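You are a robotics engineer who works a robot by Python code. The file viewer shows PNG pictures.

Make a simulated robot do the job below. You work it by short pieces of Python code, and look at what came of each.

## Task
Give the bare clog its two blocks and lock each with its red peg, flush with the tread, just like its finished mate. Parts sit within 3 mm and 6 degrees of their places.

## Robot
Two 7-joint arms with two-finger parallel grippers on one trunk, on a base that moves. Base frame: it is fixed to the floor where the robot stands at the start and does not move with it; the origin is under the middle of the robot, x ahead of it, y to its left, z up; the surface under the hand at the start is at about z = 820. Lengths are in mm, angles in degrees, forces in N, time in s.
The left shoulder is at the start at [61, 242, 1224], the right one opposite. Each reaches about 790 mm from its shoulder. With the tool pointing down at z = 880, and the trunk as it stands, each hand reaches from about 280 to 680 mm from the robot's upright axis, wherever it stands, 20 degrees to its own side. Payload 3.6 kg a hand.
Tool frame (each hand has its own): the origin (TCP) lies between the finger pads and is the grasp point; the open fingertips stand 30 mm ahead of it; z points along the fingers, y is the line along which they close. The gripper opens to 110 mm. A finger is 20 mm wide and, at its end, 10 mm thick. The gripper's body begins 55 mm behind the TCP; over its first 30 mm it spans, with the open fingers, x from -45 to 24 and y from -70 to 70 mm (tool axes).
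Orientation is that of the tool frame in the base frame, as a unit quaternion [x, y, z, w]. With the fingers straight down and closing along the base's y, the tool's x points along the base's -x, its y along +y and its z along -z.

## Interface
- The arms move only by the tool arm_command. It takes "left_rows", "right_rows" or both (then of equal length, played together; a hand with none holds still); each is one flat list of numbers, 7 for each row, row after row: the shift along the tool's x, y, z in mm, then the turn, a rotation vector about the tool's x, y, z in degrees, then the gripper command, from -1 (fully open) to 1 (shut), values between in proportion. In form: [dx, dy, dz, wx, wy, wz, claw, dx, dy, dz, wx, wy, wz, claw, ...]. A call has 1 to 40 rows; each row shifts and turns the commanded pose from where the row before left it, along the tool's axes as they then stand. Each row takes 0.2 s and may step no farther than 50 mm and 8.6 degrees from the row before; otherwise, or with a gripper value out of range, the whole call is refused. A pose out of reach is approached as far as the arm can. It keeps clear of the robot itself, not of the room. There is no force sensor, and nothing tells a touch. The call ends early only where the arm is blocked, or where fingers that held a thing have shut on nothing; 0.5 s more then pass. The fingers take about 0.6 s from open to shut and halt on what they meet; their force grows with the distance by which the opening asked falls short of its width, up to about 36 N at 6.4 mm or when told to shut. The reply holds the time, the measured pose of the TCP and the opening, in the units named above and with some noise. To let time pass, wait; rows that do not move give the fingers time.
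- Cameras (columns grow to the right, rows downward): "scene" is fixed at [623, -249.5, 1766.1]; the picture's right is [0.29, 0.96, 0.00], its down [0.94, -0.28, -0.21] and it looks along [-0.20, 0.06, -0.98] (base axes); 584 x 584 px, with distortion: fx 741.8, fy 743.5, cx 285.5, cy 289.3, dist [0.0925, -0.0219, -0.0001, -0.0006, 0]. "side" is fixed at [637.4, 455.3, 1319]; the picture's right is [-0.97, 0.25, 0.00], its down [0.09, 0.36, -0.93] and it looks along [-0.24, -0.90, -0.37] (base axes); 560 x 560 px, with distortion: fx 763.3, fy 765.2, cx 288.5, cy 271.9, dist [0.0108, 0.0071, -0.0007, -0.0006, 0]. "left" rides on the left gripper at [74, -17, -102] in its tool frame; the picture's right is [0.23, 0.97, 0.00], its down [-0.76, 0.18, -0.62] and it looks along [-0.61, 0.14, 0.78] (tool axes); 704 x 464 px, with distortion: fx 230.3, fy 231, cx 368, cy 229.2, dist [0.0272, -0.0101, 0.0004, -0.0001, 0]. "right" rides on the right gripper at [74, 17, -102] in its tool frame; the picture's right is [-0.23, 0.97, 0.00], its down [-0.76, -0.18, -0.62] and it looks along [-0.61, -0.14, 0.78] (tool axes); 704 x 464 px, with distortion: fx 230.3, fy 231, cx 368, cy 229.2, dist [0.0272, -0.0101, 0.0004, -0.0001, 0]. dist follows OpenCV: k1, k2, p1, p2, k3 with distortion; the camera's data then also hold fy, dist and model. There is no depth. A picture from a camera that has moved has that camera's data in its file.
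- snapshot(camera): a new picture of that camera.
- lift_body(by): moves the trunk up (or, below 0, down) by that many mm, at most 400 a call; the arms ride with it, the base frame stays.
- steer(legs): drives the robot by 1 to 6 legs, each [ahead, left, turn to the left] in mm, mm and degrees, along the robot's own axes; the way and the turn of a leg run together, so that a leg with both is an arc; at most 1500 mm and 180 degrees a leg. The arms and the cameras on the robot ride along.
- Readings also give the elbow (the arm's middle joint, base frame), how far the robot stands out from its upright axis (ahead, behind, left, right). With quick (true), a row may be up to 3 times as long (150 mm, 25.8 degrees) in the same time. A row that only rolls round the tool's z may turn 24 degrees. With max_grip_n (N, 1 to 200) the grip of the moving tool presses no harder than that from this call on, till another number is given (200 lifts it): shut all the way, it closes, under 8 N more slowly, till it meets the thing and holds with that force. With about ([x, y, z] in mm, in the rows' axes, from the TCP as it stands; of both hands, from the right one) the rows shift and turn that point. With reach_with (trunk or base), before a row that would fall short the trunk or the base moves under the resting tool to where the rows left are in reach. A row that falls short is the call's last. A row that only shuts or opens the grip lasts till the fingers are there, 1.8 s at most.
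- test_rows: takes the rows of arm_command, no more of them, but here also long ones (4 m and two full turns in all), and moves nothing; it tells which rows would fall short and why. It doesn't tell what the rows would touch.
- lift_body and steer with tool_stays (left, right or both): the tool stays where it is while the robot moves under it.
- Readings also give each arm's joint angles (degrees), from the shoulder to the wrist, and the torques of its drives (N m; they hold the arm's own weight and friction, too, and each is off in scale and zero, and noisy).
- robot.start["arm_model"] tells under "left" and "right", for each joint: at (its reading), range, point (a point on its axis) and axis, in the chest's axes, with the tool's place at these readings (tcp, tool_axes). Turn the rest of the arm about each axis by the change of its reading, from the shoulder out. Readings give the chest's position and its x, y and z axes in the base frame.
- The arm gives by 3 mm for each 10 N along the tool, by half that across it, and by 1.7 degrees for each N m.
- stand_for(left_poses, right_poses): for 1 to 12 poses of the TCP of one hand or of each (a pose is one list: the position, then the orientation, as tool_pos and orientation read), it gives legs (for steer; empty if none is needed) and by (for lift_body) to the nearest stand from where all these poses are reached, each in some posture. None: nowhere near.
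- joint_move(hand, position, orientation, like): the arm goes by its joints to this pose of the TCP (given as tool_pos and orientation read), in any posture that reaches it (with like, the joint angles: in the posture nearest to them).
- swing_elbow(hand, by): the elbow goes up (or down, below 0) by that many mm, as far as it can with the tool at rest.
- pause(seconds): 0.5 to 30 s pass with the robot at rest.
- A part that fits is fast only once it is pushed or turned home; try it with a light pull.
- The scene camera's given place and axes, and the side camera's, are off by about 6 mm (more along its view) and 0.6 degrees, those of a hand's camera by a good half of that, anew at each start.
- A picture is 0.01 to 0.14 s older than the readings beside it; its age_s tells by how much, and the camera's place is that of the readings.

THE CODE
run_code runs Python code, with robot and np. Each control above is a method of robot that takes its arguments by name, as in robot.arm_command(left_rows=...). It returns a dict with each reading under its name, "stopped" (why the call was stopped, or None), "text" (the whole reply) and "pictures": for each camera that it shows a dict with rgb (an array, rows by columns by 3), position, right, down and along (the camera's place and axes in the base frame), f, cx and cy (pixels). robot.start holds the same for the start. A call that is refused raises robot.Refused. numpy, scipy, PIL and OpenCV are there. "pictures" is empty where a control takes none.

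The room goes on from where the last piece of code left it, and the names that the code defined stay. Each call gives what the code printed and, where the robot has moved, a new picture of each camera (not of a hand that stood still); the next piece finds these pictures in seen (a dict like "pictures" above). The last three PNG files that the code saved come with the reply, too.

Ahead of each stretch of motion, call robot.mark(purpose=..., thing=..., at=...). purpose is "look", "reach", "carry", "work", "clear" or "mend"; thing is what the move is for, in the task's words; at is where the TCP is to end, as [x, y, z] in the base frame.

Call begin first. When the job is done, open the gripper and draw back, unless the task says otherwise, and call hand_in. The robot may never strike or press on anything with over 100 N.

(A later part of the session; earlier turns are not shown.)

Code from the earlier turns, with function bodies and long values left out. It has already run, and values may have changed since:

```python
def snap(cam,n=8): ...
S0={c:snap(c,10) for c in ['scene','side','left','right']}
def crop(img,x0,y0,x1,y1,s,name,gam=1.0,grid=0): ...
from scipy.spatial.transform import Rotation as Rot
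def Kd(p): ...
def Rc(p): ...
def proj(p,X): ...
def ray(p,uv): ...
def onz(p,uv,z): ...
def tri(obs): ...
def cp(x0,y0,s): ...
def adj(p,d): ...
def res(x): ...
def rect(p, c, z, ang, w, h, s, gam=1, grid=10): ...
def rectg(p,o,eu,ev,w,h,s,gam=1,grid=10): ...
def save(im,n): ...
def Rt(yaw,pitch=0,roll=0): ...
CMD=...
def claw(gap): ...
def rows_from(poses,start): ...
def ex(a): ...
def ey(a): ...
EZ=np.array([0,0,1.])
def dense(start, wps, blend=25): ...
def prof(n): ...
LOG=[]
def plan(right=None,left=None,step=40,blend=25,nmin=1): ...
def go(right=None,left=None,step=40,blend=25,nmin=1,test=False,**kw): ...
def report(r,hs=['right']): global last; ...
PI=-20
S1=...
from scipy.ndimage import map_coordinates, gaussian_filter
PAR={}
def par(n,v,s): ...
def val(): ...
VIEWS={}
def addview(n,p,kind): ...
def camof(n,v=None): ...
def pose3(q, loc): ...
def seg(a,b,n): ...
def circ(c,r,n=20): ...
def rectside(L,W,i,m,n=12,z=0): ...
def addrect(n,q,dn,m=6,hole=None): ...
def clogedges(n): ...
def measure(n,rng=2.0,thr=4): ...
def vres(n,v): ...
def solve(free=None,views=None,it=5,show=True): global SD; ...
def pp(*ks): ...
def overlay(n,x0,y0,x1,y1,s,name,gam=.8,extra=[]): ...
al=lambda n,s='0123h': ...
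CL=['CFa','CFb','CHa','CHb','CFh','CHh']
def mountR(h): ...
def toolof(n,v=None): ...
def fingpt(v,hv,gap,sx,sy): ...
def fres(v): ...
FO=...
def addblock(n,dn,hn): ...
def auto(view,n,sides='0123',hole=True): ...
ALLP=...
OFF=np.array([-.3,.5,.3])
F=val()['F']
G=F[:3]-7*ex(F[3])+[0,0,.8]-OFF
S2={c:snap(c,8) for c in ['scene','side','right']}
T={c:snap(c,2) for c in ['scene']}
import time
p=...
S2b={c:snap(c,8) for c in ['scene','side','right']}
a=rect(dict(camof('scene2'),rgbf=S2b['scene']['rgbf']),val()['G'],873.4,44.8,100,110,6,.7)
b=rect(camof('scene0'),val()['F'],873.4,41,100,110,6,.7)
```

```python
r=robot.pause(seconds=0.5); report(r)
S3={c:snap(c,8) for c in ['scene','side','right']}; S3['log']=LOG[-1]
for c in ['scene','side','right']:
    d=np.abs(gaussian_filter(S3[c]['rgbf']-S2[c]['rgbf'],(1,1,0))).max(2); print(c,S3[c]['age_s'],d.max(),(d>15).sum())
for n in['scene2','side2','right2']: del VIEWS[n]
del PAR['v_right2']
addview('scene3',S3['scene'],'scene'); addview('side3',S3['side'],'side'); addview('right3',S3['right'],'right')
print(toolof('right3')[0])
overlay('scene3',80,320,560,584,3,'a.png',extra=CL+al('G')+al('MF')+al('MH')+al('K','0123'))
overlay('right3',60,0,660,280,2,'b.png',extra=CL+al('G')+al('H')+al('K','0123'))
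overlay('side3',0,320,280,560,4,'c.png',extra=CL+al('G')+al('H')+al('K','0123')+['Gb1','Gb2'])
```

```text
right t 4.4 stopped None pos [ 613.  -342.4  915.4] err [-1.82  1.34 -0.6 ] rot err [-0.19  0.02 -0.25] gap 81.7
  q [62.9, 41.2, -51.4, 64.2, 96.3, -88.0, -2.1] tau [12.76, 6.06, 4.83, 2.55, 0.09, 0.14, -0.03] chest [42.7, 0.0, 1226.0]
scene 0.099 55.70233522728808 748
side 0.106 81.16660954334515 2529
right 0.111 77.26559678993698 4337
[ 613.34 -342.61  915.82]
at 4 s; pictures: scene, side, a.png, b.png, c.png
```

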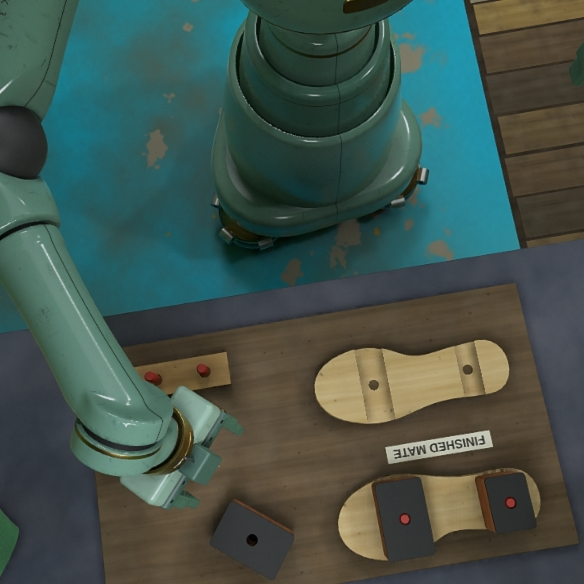

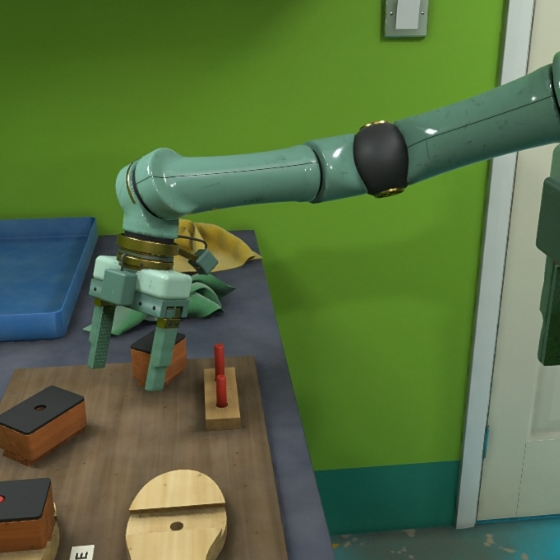

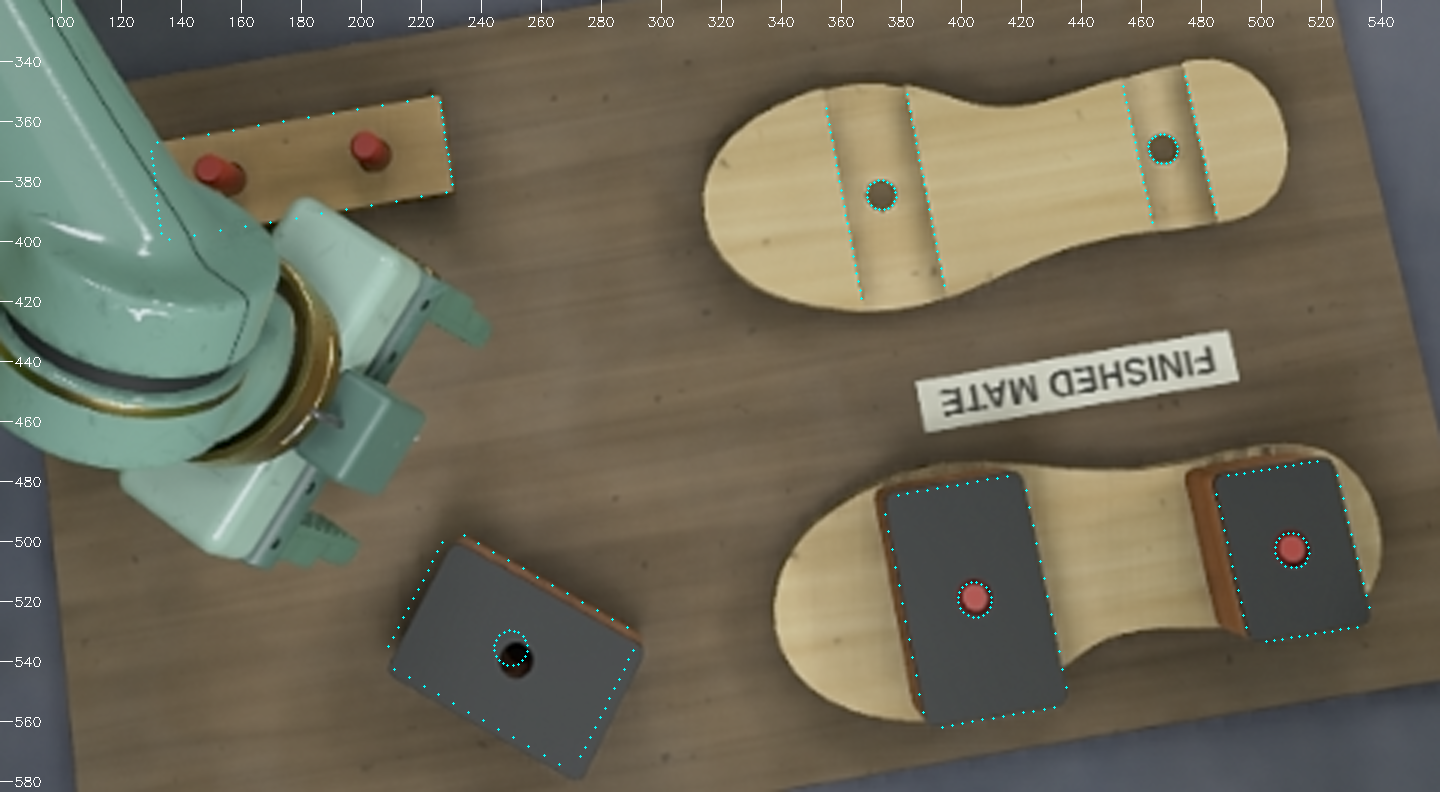

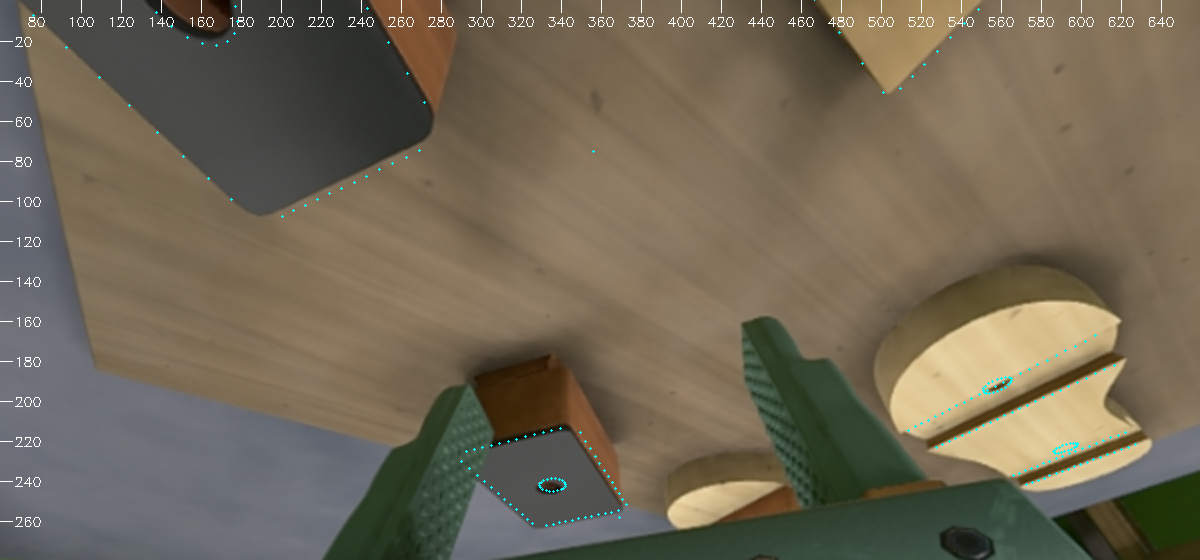

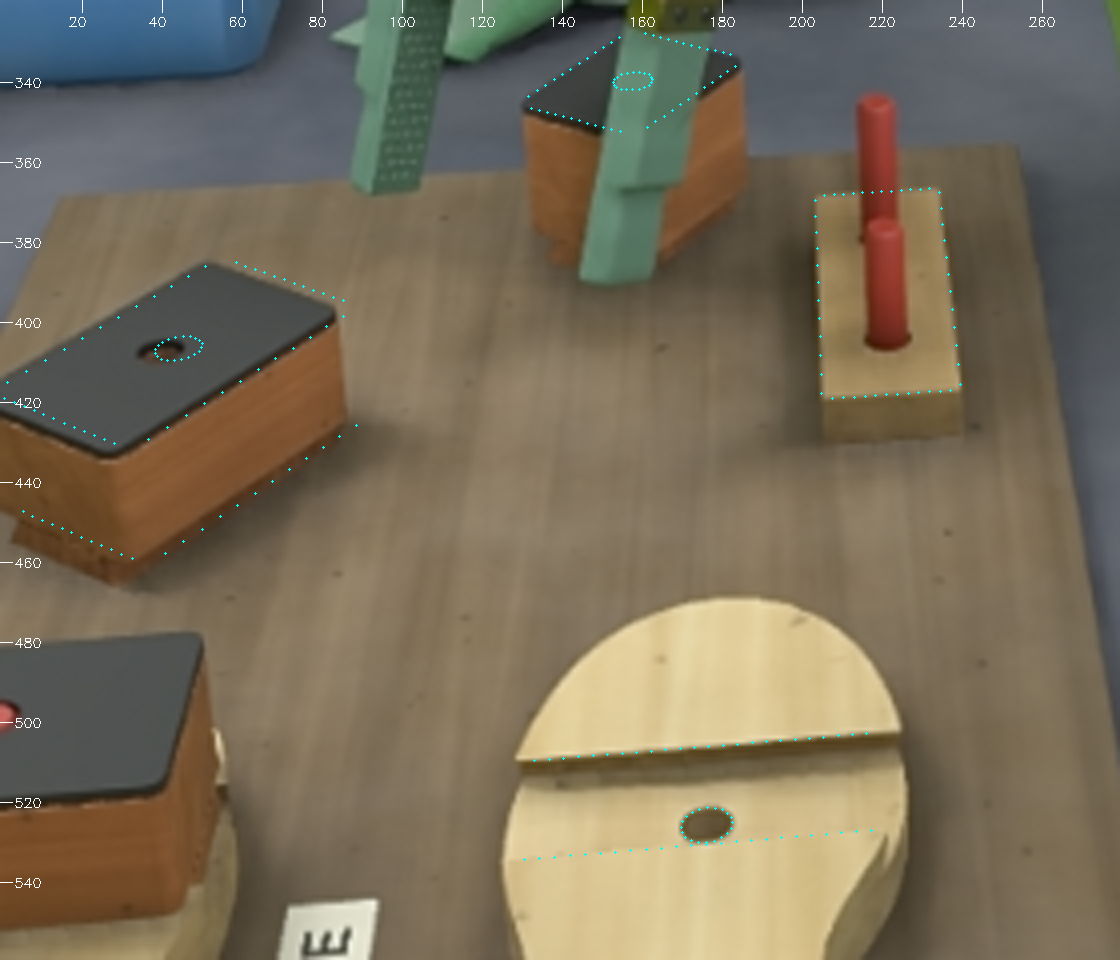

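```python
for k in PAR:
    if k.startswith('v_'): PAR[k][2][:]=[1]*3+[.15]*3
_addview=addview
def addview(n,p,kind):
    _addview(n,p,kind)
    if 'v_'+n in PAR: PAR['v_'+n][2][:]=[1]*3+[.15]*3
PAR['G'][0][:3]=onz(camof('scene3'),cp(80,320,3)(516,660),873.4)[0]
VIEWS['scene3']['edges']=auto('scene3','G')
for rng in(3,2): measure('scene3',rng); PAR['G'][2][2]=.3; solve(['G'],['scene3'])
PAR['G'][2][2]=30
VIEWS['side3']['edges']=auto('side3','G')
VIEWS['right3']['edges']=['H2','H3','Ht1',('K1',range(5,12)),'K2']
measure('right3',6); solve(['v_right3'],['right3']); pp('v_right3')
VIEWS['right3']['edges']+=['Gh','G2',('G3',range(6,12)),'Gt1',('Gt0',range(3,12)),'CFb','CHb']
a=cp(280,90,6); b=cp(0,320,4); c=cp(80,320,3)
FO+=[('right3','right3',81.7,1,-1,a(88,608),.4),('right3','right3',81.7,-1,-1,a(165,757),.5),('right3','right3',81.7,1,1,a(904,430),.4)]
FO+=[('side0','right3',81.7,-1,-1,b(371,195),.6),('side0','right3',81.7,1,-1,b(420,191),.6)]
for rng in(2.,1.5):
    for n in VIEWS: measure(n,rng)
    solve(it=4)
pp(*ALLP,'G','v_right0','v_right1','v_right3');print(fres(val()).reshape(-1,2).T)
def showtool(n,cmd):
    p,R=toolof(n); print(n,'true',p,'true-CMD',p-cmd[0],'rot',np.degrees((Rot.from_matrix(R)*cmd[1].inv()).as_rotvec()))
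showtool('right1',S1['log'][0]['right']);showtool('right3',S3['log'][0]['right'])
overlay('right3',60,0,660,280,2,'b.png',extra=CL+al('G')+al('H')+al('K','0123'))
overlay('side3',0,370,120,480,8,'c.png',extra=['Gb1','Gb2'])
F=val()['G']; G=F[:3]-7*ex(F[3])+[0,0,.8]
go(right=[(G+[0,0,40]-14*ex(F[3]),Rt(F[3],PI),claw(80)),(G,Rt(F[3],PI),claw(80))],test=True)
```

```text
{'scene3': (67, 0.89)}
{'scene3': (57, 0.59)}
{'right3': (33, 0.45)}
v_right3 [ 0.29  1.05  0.45 -0.05 -0.07 -0.06] +- [0.3  0.28 0.15 0.1  0.13 0.07]
{'scene0': (394, 0.55), 'side0': (236, 0.45), 'left0': (243, 0.39), 'right0': (234, 0.51), 'right1': (236, 0.43), 'left1': (123, 0.48), 'scene3': (58, 0.46), 'side3': (63, 0.26), 'right3': (125, 0.27)}
{'scene0': (384, 0.49), 'side0': (226, 0.27), 'left0': (243, 0.39), 'right0': (234, 0.52), 'right1': (234, 0.4), 'left1': (118, 0.37), 'scene3': (68, 0.41), 'side3': (63, 0.26), 'right3': (127, 0.26)}
scene [ 4.82 -5.4  -1.77  0.18 -0.23 -0.52] +- [1.99 1.91 1.93 0.12 0.13 0.1 ]
side [-4.95  0.45  6.81  0.16 -0.1   0.01] +- [1.71 2.1  1.61 0.08 0.09 0.1 ]
m_right [ 2.55  0.76  8.12 -0.07  0.15  0.25] +- [0.3  0.38 0.5  0.1  0.1  0.07]
m_left [-1.58 -0.76 -1.29  0.35  0.36 -0.15] +- [1.38 1.39 1.53 0.15 0.13 0.12]
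fing [ 9.66  0.6  30.03] +- [0.09 0.15 0.39]
F [ 629.81 -329.86  873.55   40.98] +- [0.71 0.68 0.83 0.21]
H [ 573.5  -430.47  883.29   47.96] +- [0.67 0.68 0.82 0.18]
MF [ 742.85 -146.55  886.69   -7.71] +- [0.94 0.93 0.89 0.38]
MH [759.37 -28.9  893.25  -7.77] +- [1.35 1.62 4.88 0.43]
K [ 507.96 -349.66  844.4    -7.74] +- [0.66 0.65 0.85 0.14]
C [ 589.02 -125.29  850.76   -7.78] +- [0.8  0.87 0.88 0.13]
dF [83.36 54.11] +- [0.25 0.19]
dH [59.55 45.9 ] +- [0.22 0.18]
dK [ 39.86 119.57] +- [0.21 0.33]
dC [117.89  33.98  26.     8.74] +- [0.32 0.18 0.2  0.16]
rh [6.22] +- [0.05]
rc [5.96] +- [0.07]
tread [3.09] +- [0.13]
p_P1 [ 503.81 -379.4   892.3 ] +- [0.65 0.65 0.86]
p_P2 [ 511.75 -320.18  882.42] +- [0.66 0.66 0.86]
p_bc [ 443.27 -460.93  827.57] +- [0.75 0.8  1.04]
G [ 714.26 -317.87  873.73   44.89] +- [0.81 0.74 0.85 0.21]
v_right0 [ 0.35  0.32 -0.56  0.08 -0.03 -0.06] +- [0.76 0.73 0.73 0.09 0.1  0.08]
v_right1 [-0.05 -0.11 -0.01  0.11  0.06  0.01] +- [0.63 0.59 0.62 0.08 0.1  0.08]
v_right3 [ 0.05  0.7   0.35  0.03 -0.    0.  ] +- [0.66 0.62 0.67 0.09 0.1  0.09]
[[ 0.18 -0.4  -0.15  0.02  1.13  0.52 -0.29 -0.59  0.5   1.2  -0.22  0.   -0.86  0.74 -0.18 -1.15 -0.51  0.55  0.53]
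 [-0.42  0.41 -0.12 -1.62 -0.56  0.31  0.1   0.7  -1.84 -0.34 -0.37  0.02  0.47 -0.62  0.7   0.78 -0.22 -0.08 -0.62]]
right1 true [ 558.93 -366.84 1005.37] true-CMD [-1.07  1.16  0.37] rot [-0.    0.14 -0.13]
right3 true [ 613.39 -341.87  916.19] true-CMD [-1.42  1.87  0.19] rot [-0.17  0.1  -0.17]
4 right hand would fall short: row 3, 4 (row 3: the arm is stretched; short by 31.0 mm and 1.0 degrees; the last pose is in reach with the trunk moved by -200.0 mm; with reach_with the robot looks for a place from which the rows are in reach)
at 4 s; pictures: scene, side, b.png, c.png
```

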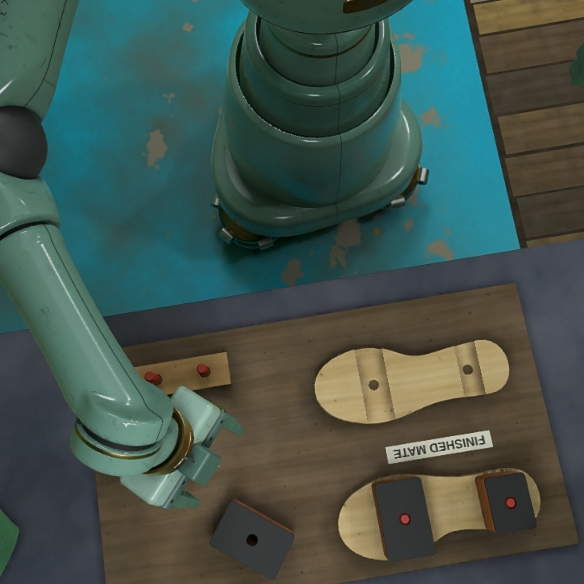

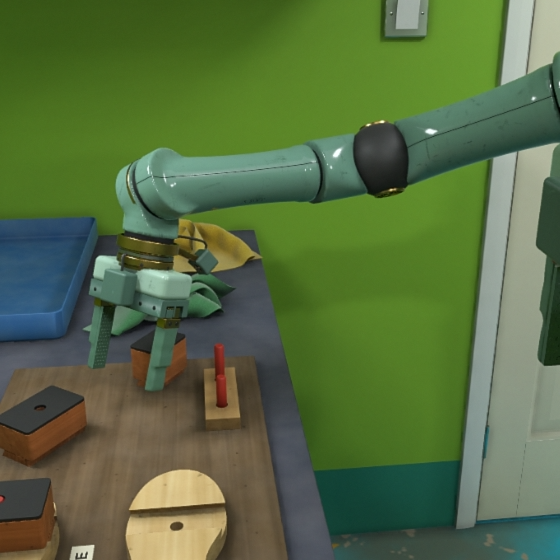

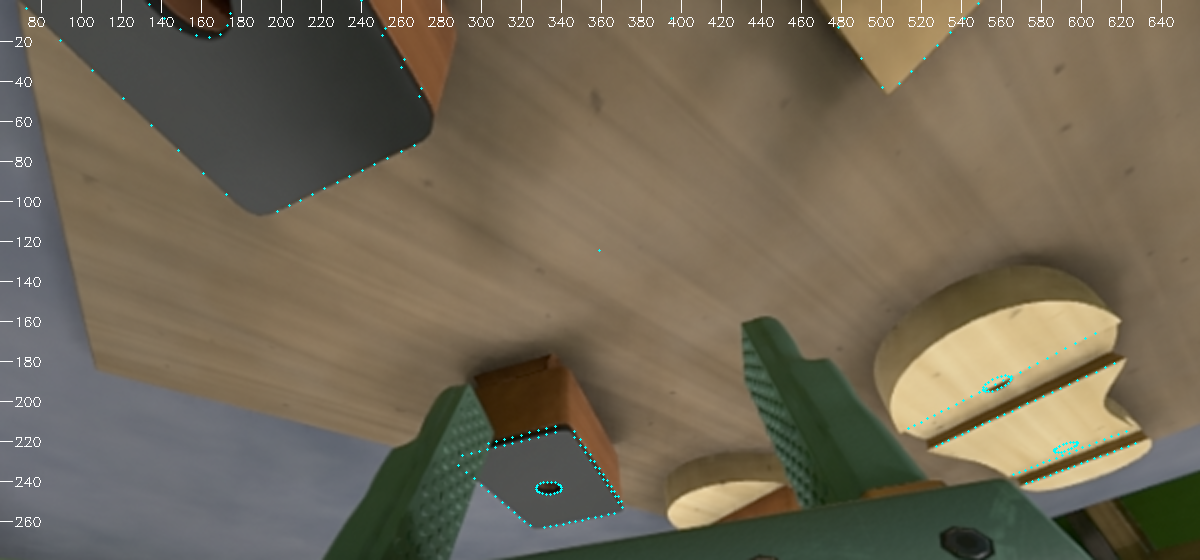

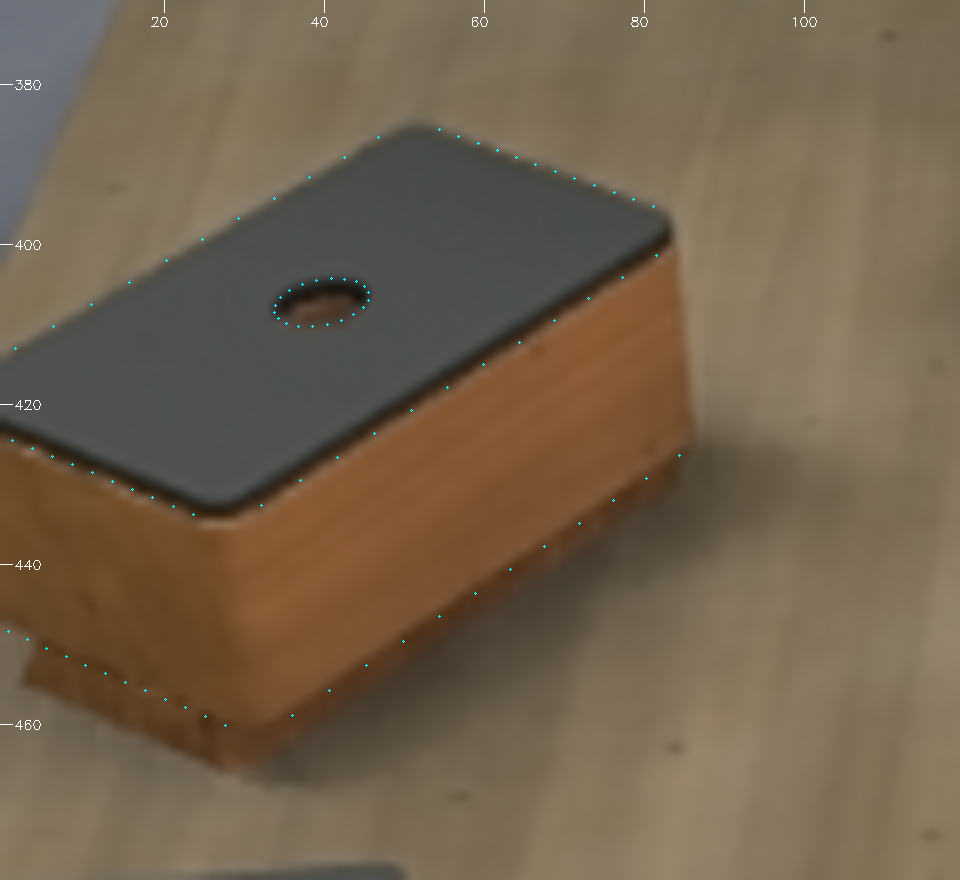

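```python
def pl(p,y,pi=PI): return [float(x) for x in list(p)+list(Rt(y,pi).as_quat())]
poses=[pl(G,45),pl(G+[12,0,0],45),pl([490,-110,890],-8),pl([580,-124,890],-8),pl([568,-436,884],48),pl([520,0,900],-8),pl([598,-8,900],-8),pl([505,-380,900],-8)]
r=robot.stand_for(right_poses=poses); print(r['text'])
r=robot.stand_for(right_poses=poses[:1]); print(r['text'])
for pi,o in[(-30,14),(-35,18)]:
    G2=F[:3]-o*ex(F[3])+[0,0,1]
    go(right=[(G2,Rt(F[3],pi),claw(80))],test=True)
```

```text
legs: [[75.0, 0.0, 0.0]]
by: -200.0
legs: [[75.0, 0.0, 0.0]]
by: -200.0
4 right hand would fall short: row 3, 4 (row 3: the arm is stretched; short by 6.0 mm and 1.0 degrees; the last pose is in reach with the trunk moved by -150.0 mm; with reach_with the robot looks for a place from which the rows are in reach)
4 right hand would fall short: row 4 (row 4: the arm is stretched; short by 16.0 mm and 2.0 degrees; the last pose is in reach with the trunk moved by -150.0 mm; with reach_with the robot looks for a place from which the rows are in reach)
at 4 s; pictures: scene, side
```

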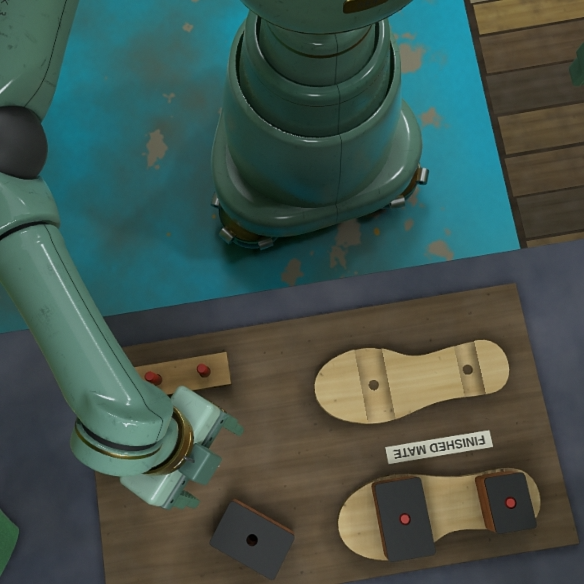

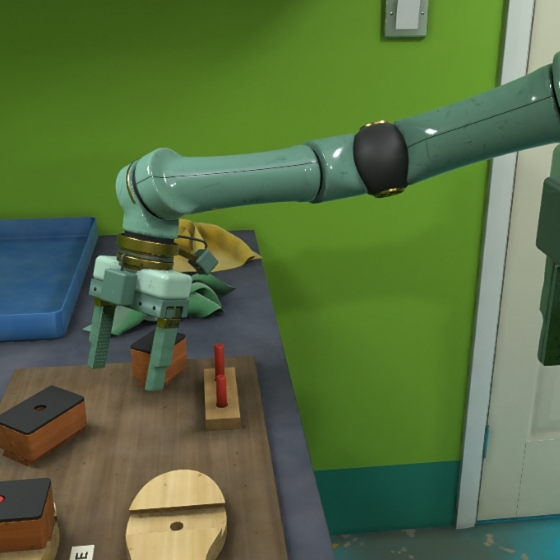

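```python
print(last['robot x, y, heading'])
robot.mark(purpose='reach',thing='front block',at=[float(x) for x in G])
r=robot.steer(legs=[[86,9,0]]); print(r['text'])
CMD['right'][0]=CMD['right'][0]+[86,9,0]; CMD['left'][0]=CMD['left'][0]+[86,9,0]
report(r,['right','left'])
S4={c:snap(c,8) for c in ['scene','side','right']}; S4['log']=LOG[-1]
addview('right4',S4['right'],'right'); addview('scene4',S4['scene'],'scene')
overlay('right4',60,0,704,300,2,'b.png',extra=CL+al('G')+al('MF'))
overlay('scene4',80,320,560,584,3,'a.png',extra=CL+al('G')+al('H')+al('K','0123'))
```

```text
[2.0, -0.2, 0.1]
t: 6.4
left_tool_pos: [476.7, 180.9, 1138.3]
left_orientation: [0.069, 0.998, 0.0, 0.001]
left_finger_gap: 109.9
left_joint angles: [128.2, 43.6, -106.1, 119.9, -99.2, 101.9, -147.5]
left_joint torques: [11.49, -1.59, 7.31, -2.89, 0.03, -0.11, -0.16]
left_elbow: [362.9, 446.5, 1346.5]
right_tool_pos: [700.6, -334.5, 915.3]
right_orientation: [-0.344, 0.924, 0.059, 0.16]
right_finger_gap: 81.7
right_joint angles: [62.9, 41.2, -51.4, 64.1, 96.3, -88.0, -2.2]
right_joint torques: [12.53, 5.73, 4.57, 2.66, 0.09, 0.12, -0.05]
right_elbow: [365.8, -420.8, 1102.0]
trunk travel left (down, up): [-340.0, 423.0]
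robot x, y, heading: [84.4, 8.3, -0.1]
stands out: [662.0, 302.0, 505.0, 505.0]
chest position: [128.4, 8.8, 1226.2]
chest axes: [[0.9934, 0.0, -0.1151], [0.0, 1.0, -0.0001], [0.1151, 0.0001, 0.9934]]
right t 6.4 stopped None pos [ 700.6 -334.5  915.3] err [-0.22  0.24 -0.7 ] rot err [-0.29  0.24 -0.17] gap 81.7
  q [62.9, 41.2, -51.4, 64.1, 96.3, -88.0, -2.2] tau [12.53, 5.73, 4.57, 2.66, 0.09, 0.12, -0.05] chest [128.4, 8.8, 1226.2]
left t 6.4 stopped None pos [ 476.7  180.9 1138.3] err [ 0.7  1.9 -1.7] rot err [-0.01 -0.11  0.09] gap 109.9
  q [128.2, 43.6, -106.1, 119.9, -99.2, 101.9, -147.5] tau [11.49, -1.59, 7.31, -2.89, 0.03, -0.11, -0.16] chest [128.4, 8.8, 1226.2]
at 6 s; pictures: scene, right, left, side, b.png, a.png
```

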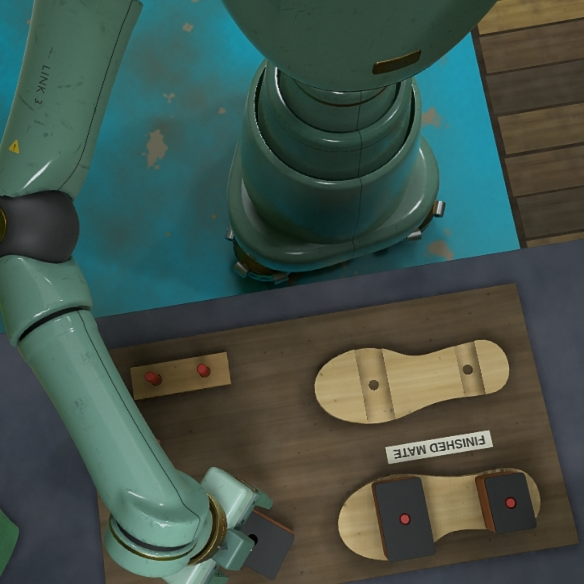

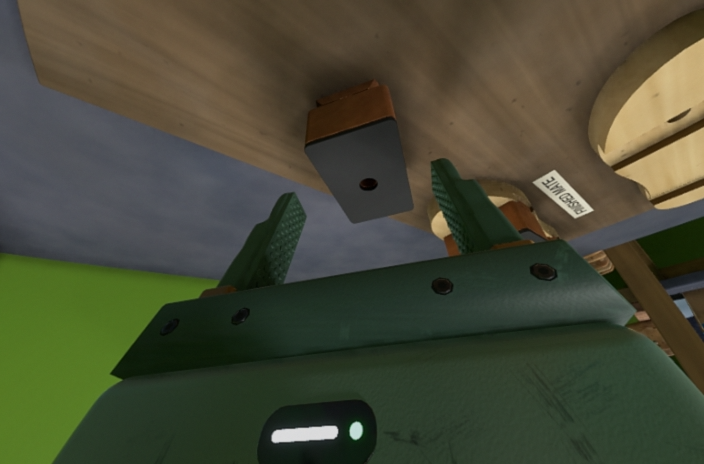

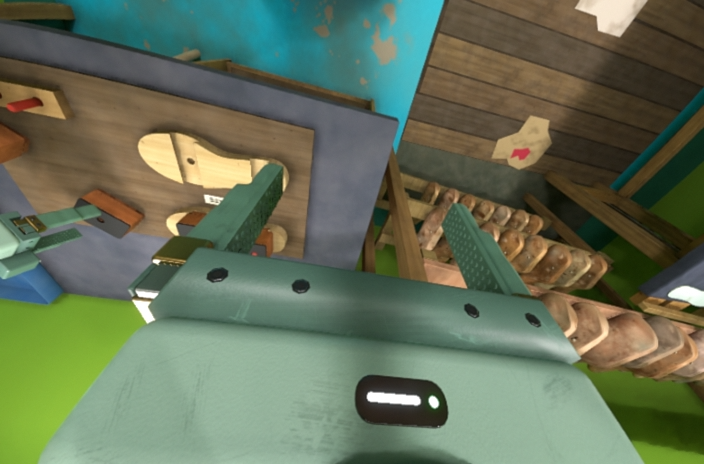

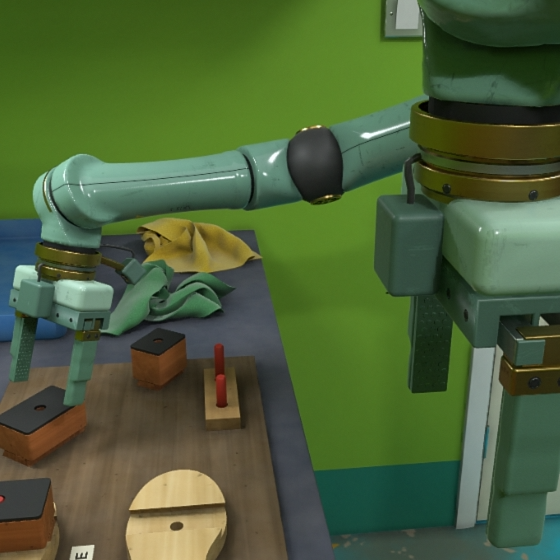

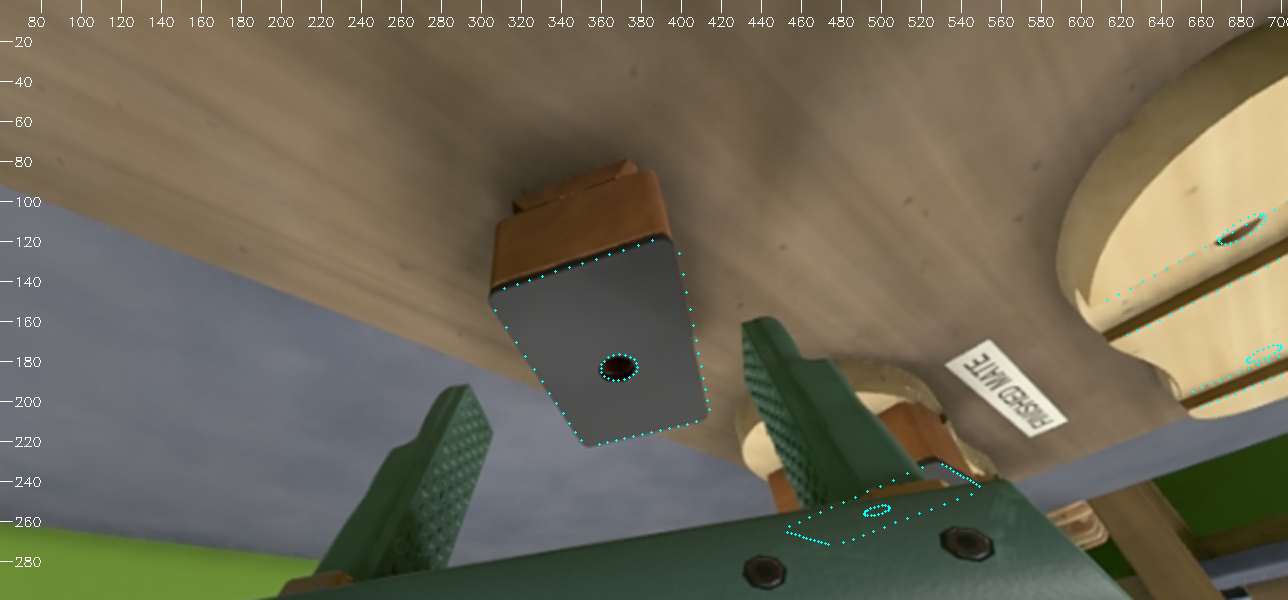

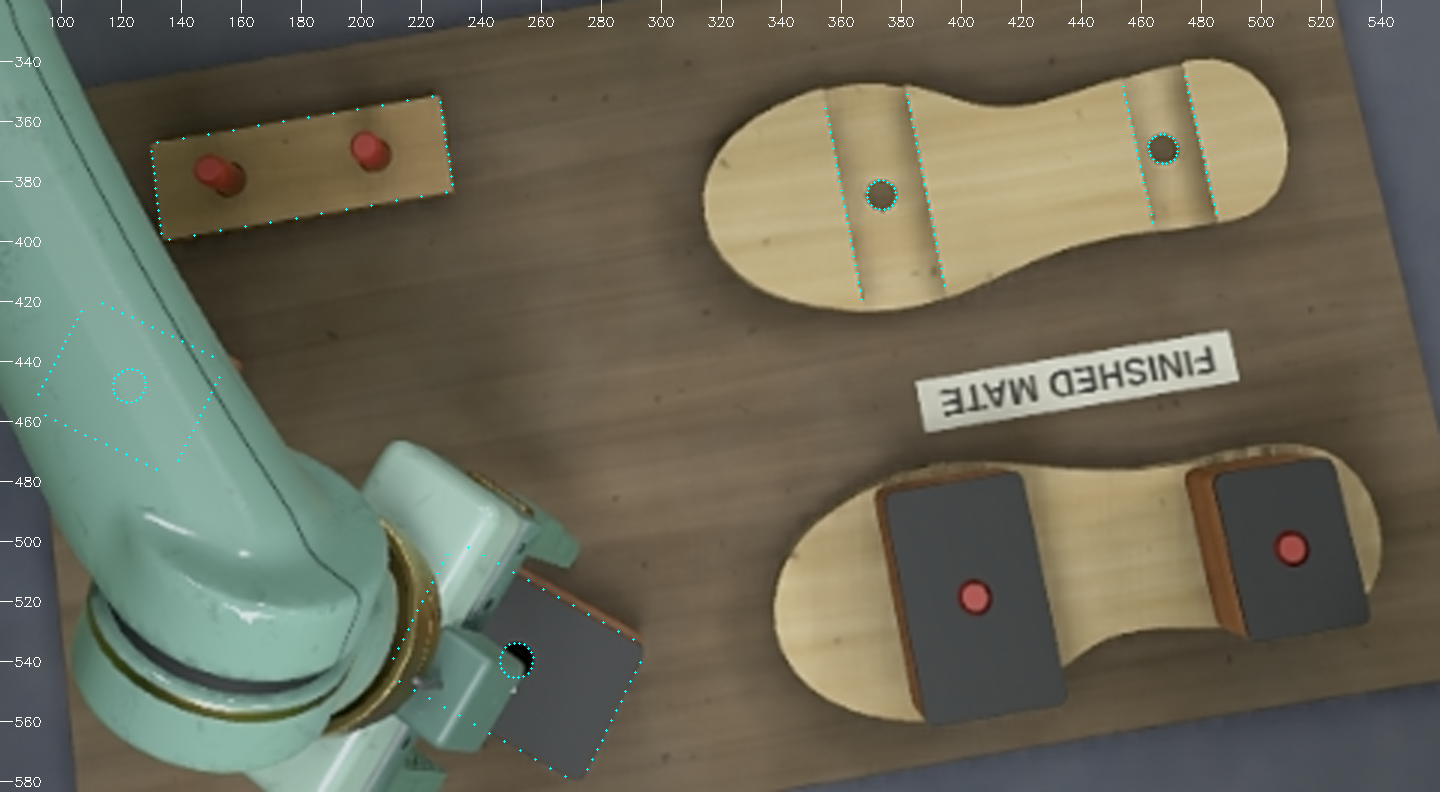

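```python
del VIEWS['scene4']
VIEWS['right4']['edges']=auto('right4','G')+['Gb0','CFb','CHb']
VIEWS['side3']['edges']+=['Gb1']; VIEWS['side0']['edges']+=['Fb1','Hb1']; VIEWS['right1']['edges']+=['Hb1','Fb1']; VIEWS['right3']['edges']+=['Gb1','Hb1']
measure('right4',3); solve(['v_right4'],['right4'])
for rng in(1.5,):
    for n in VIEWS: measure(n,rng)
    solve(it=4)
pp(*ALLP,'hF','hH','G','v_right4'); showtool('right4',CMD['right'])
v=val();F=v['G']
a=rectg(camof('right4'),F[:3]-41.8*ex(F[3])-25*EZ,-ey(F[3]),-EZ,80,64,9,.55,5)
b=rectg(camof('side3'),F[:3]+41.8*ex(F[3])-25*EZ,ey(F[3]),-EZ,80,64,9,.55,5)
save(np.hstack([a,b]),'a.png')
crop(S4['right']['rgbf'],295,65,405,150,10,'b.png',.55,10)
```

```text
{'right4': (103, 0.49)}
{'scene0': (384, 0.49), 'side0': (253, 0.28), 'left0': (243, 0.38), 'right0': (233, 0.52), 'right1': (253, 0.33), 'left1': (118, 0.36), 'scene3': (68, 0.4), 'side3': (75, 0.24), 'right3': (139, 0.25), 'right4': (103, 0.34)}
scene [ 5.1  -5.29 -1.27  0.17 -0.23 -0.52] +- [1.96 1.87 1.82 0.12 0.13 0.09]
side [-4.58  1.07  6.8   0.15 -0.08  0.01] +- [1.62 1.92 1.56 0.08 0.08 0.1 ]
m_right [ 2.48  0.83  8.04 -0.05  0.17  0.26] +- [0.29 0.36 0.48 0.09 0.1  0.07]
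m_left [-1.29 -0.65 -1.33  0.35  0.35 -0.16] +- [1.33 1.38 1.52 0.14 0.13 0.12]
fing [ 9.66  0.63 30.03] +- [0.09 0.14 0.39]
F [ 630.02 -329.93  873.43   40.95] +- [0.59 0.58 0.73 0.19]
H [ 573.69 -430.56  883.28   47.97] +- [0.57 0.59 0.72 0.17]
MF [ 743.12 -146.41  886.56   -7.7 ] +- [0.8  0.8  0.8  0.38]
MH [759.55 -28.93 893.92  -7.77] +- [1.23 1.52 4.82 0.43]
K [ 508.1  -349.72  844.29   -7.74] +- [0.59 0.58 0.76 0.13]
C [ 589.22 -125.18  850.6    -7.79] +- [0.69 0.76 0.78 0.13]
dF [83.48 54.05] +- [0.24 0.16]
dH [59.56 45.87] +- [0.22 0.16]
dK [ 39.91 119.65] +- [0.2  0.31]
dC [117.95  34.02  26.     8.75] +- [0.3  0.18 0.2  0.16]
rh [6.23] +- [0.04]
rc [5.97] +- [0.07]
tread [3.18] +- [0.12]
p_P1 [ 503.97 -379.46  892.26] +- [0.58 0.58 0.78]
p_P2 [ 511.91 -320.21  882.35] +- [0.59 0.59 0.78]
p_bc [ 443.36 -461.05  827.52] +- [0.69 0.75 0.96]
hF [34.91] +- [0.18]
hH [45.09] +- [0.3]
G [ 714.54 -317.9   873.6    44.83] +- [0.66 0.62 0.74 0.16]
v_right4 [-0.5  -0.02  0.03  0.08  0.07  0.03] +- [0.63 0.6  0.61 0.08 0.11 0.12]
right4 true [ 700.41 -332.92  916.27] true-CMD [-0.4   1.82  0.27] rot [-0.25  0.25 -0.12]
at 6 s; pictures: a.png, b.png
```

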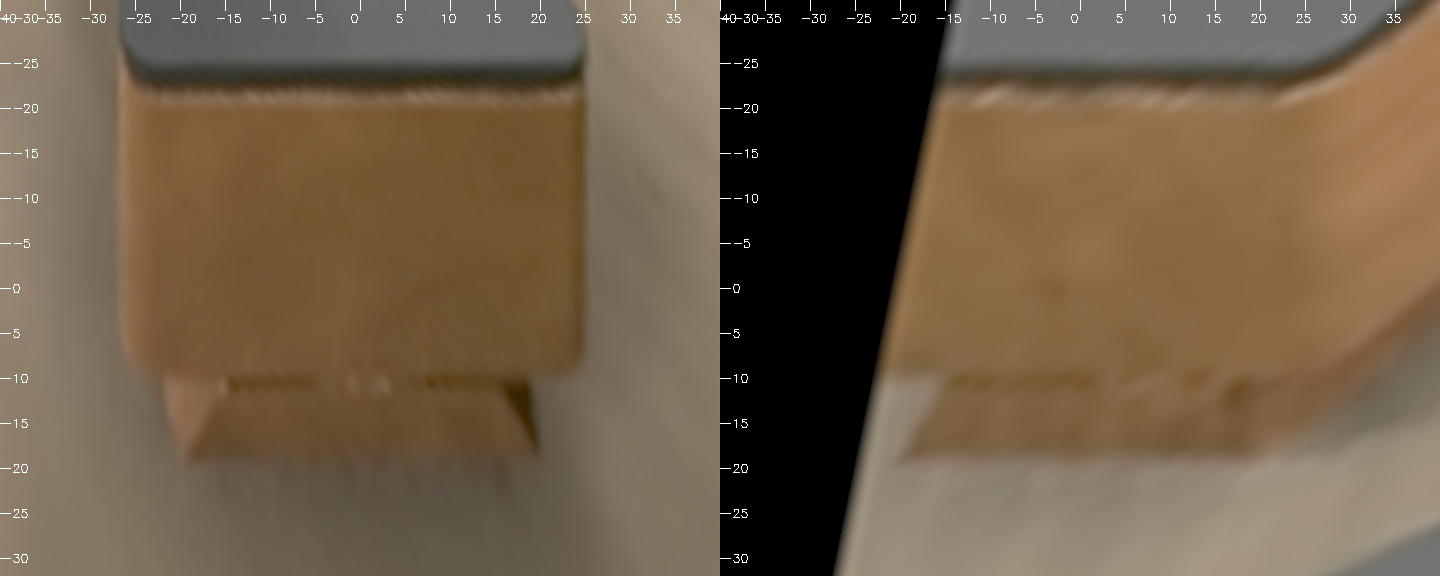

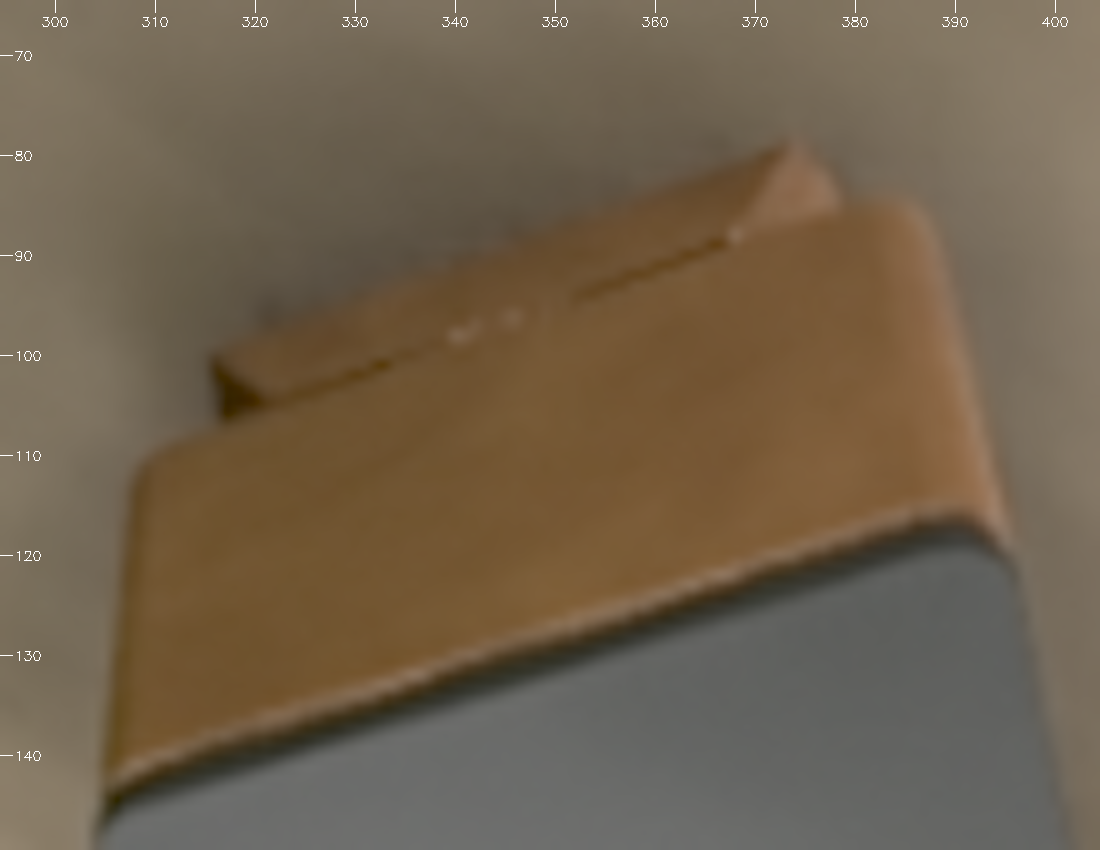

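```python
def rebase(n):
    p,R=toolof(n); CMD['right'][0]=p; CMD['right'][1]=Rot.from_matrix(R)
def grip(g,**kw):
    r=robot.arm_command(right_rows=[0,0,0,0,0,0,g],**kw); CMD['right'][2]=g; report(r); return r
def look(k,cs=('scene','side','right')):
    S={c:snap(c,8) for c in cs}; S['log']=LOG[-1]; SS[k]=S
    for c in cs: addview(c+str(k),S[c],c)
SS={}
rebase('right4')
F=val()['G']; G=F[:3]-7*ex(F[3])+[0,0,1.0]
robot.mark(purpose='reach',thing='front block',at=[float(x) for x in G])
r=go(right=[(G,Rt(F[3],PI),claw(80))],step=16,nmin=4)
p=r['pictures']['scene']['rgb']; d=np.abs(gaussian_filter(p-S4['scene']['rgbf'],(1,1,0))).max(2)[560:584,275:300]; print('change at far corner',d.max())
if r['stopped'] is None:
    r=grip(1)
look(5)
overlay('right5',60,0,704,300,2,'b.png',extra=CL+al('G')+['Gb0'])
overlay('side5',0,330,150,480,7,'c.png',extra=al('G')+['Gb1','Gb2'])
```

```text
right t 7.7 stopped None pos [ 709.9 -325.7  875.1] err [ 0.32 -2.86  0.5 ] rot err [ 0.04 -0.03 -0.3 ] gap 81.7
  q [61.6, 35.6, -50.9, 54.4, 93.8, -83.1, -13.0] tau [12.41, 5.82, 3.88, 2.87, 0.08, 0.19, 0.01] chest [127.4, 8.6, 1225.9]
Traceback (most recent call last):
  File "code22", line 14, in <module>
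    p=r['pictures']['scene']['rgb']; d=np.abs(gaussian_filter(p-S4['scene']['rgbf'],(1,1,0))).max(2)[560:584,275:300]; print('change at far corner',d.max())
      ~~~~~~~~~~~~~^^^^^^^^^
KeyError: 'scene'
at 8 s; pictures: scene, right, side
```

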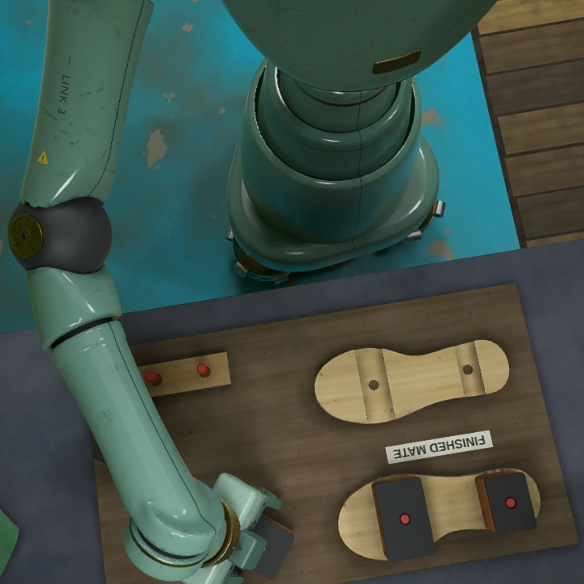

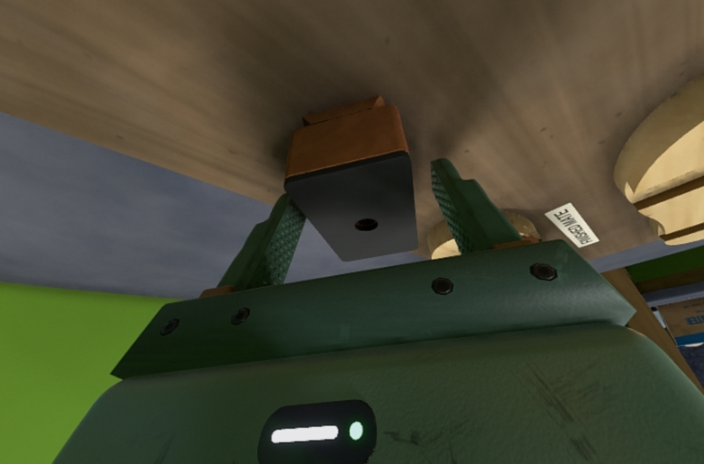

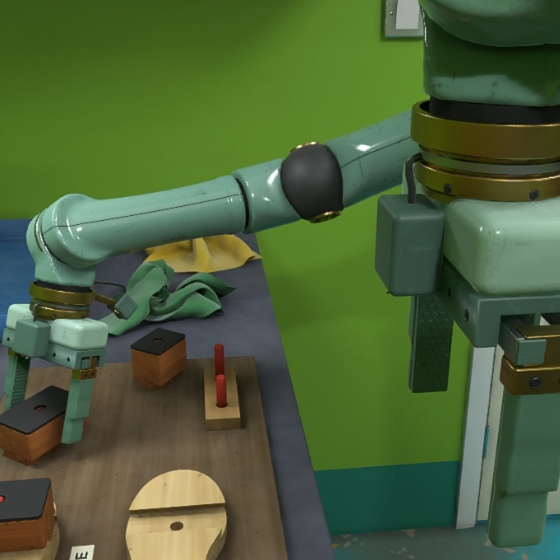

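```python
look(5,['right'])
VIEWS['right5']['edges']=auto('right5','G')+['Gb0',('CFb',range(12,24)),('CHb',range(9,18))]
for rng in(5,2): measure('right5',rng); solve(['v_right5'],['right5'])
showtool('right5',CMD['right']); pp('v_right5')
r=grip(1)
look(6)
overlay('right5',60,0,704,300,2,'a.png',extra=CL+al('G')+['Gb0'])
overlay('right6',60,0,704,300,2,'b.png',extra=CL+al('G')+['Gb0'])
overlay('side6',0,330,150,480,7,'c.png',extra=al('G')+['Gb1','Gb2'])
```

```text
{'right5': (93, 0.41)}
{'right5': (94, 0.37)}
right5 true [ 709.52 -323.29  875.09] true-CMD [-0.06 -0.45  0.5 ] rot [-0.09  0.08 -0.27]
v_right5 [-0.76  0.71  1.35 -0.03  0.12 -0.03] +- [0.17 0.17 0.2  0.04 0.08 0.1 ]
right t 9.4 stopped None pos [ 709.8 -324.5  875.8] err [ 0.22 -1.66  1.2 ] rot err [0.05 0.08 0.09] gap 53.1
  q [61.8, 35.5, -50.9, 54.1, 94.0, -83.4, -13.4] tau [13.23, 5.79, 4.22, 2.91, 0.3, 0.17, -0.07] chest [127.7, 8.6, 1225.9]
at 9 s; pictures: scene, right, side, a.png, b.png, c.png
```

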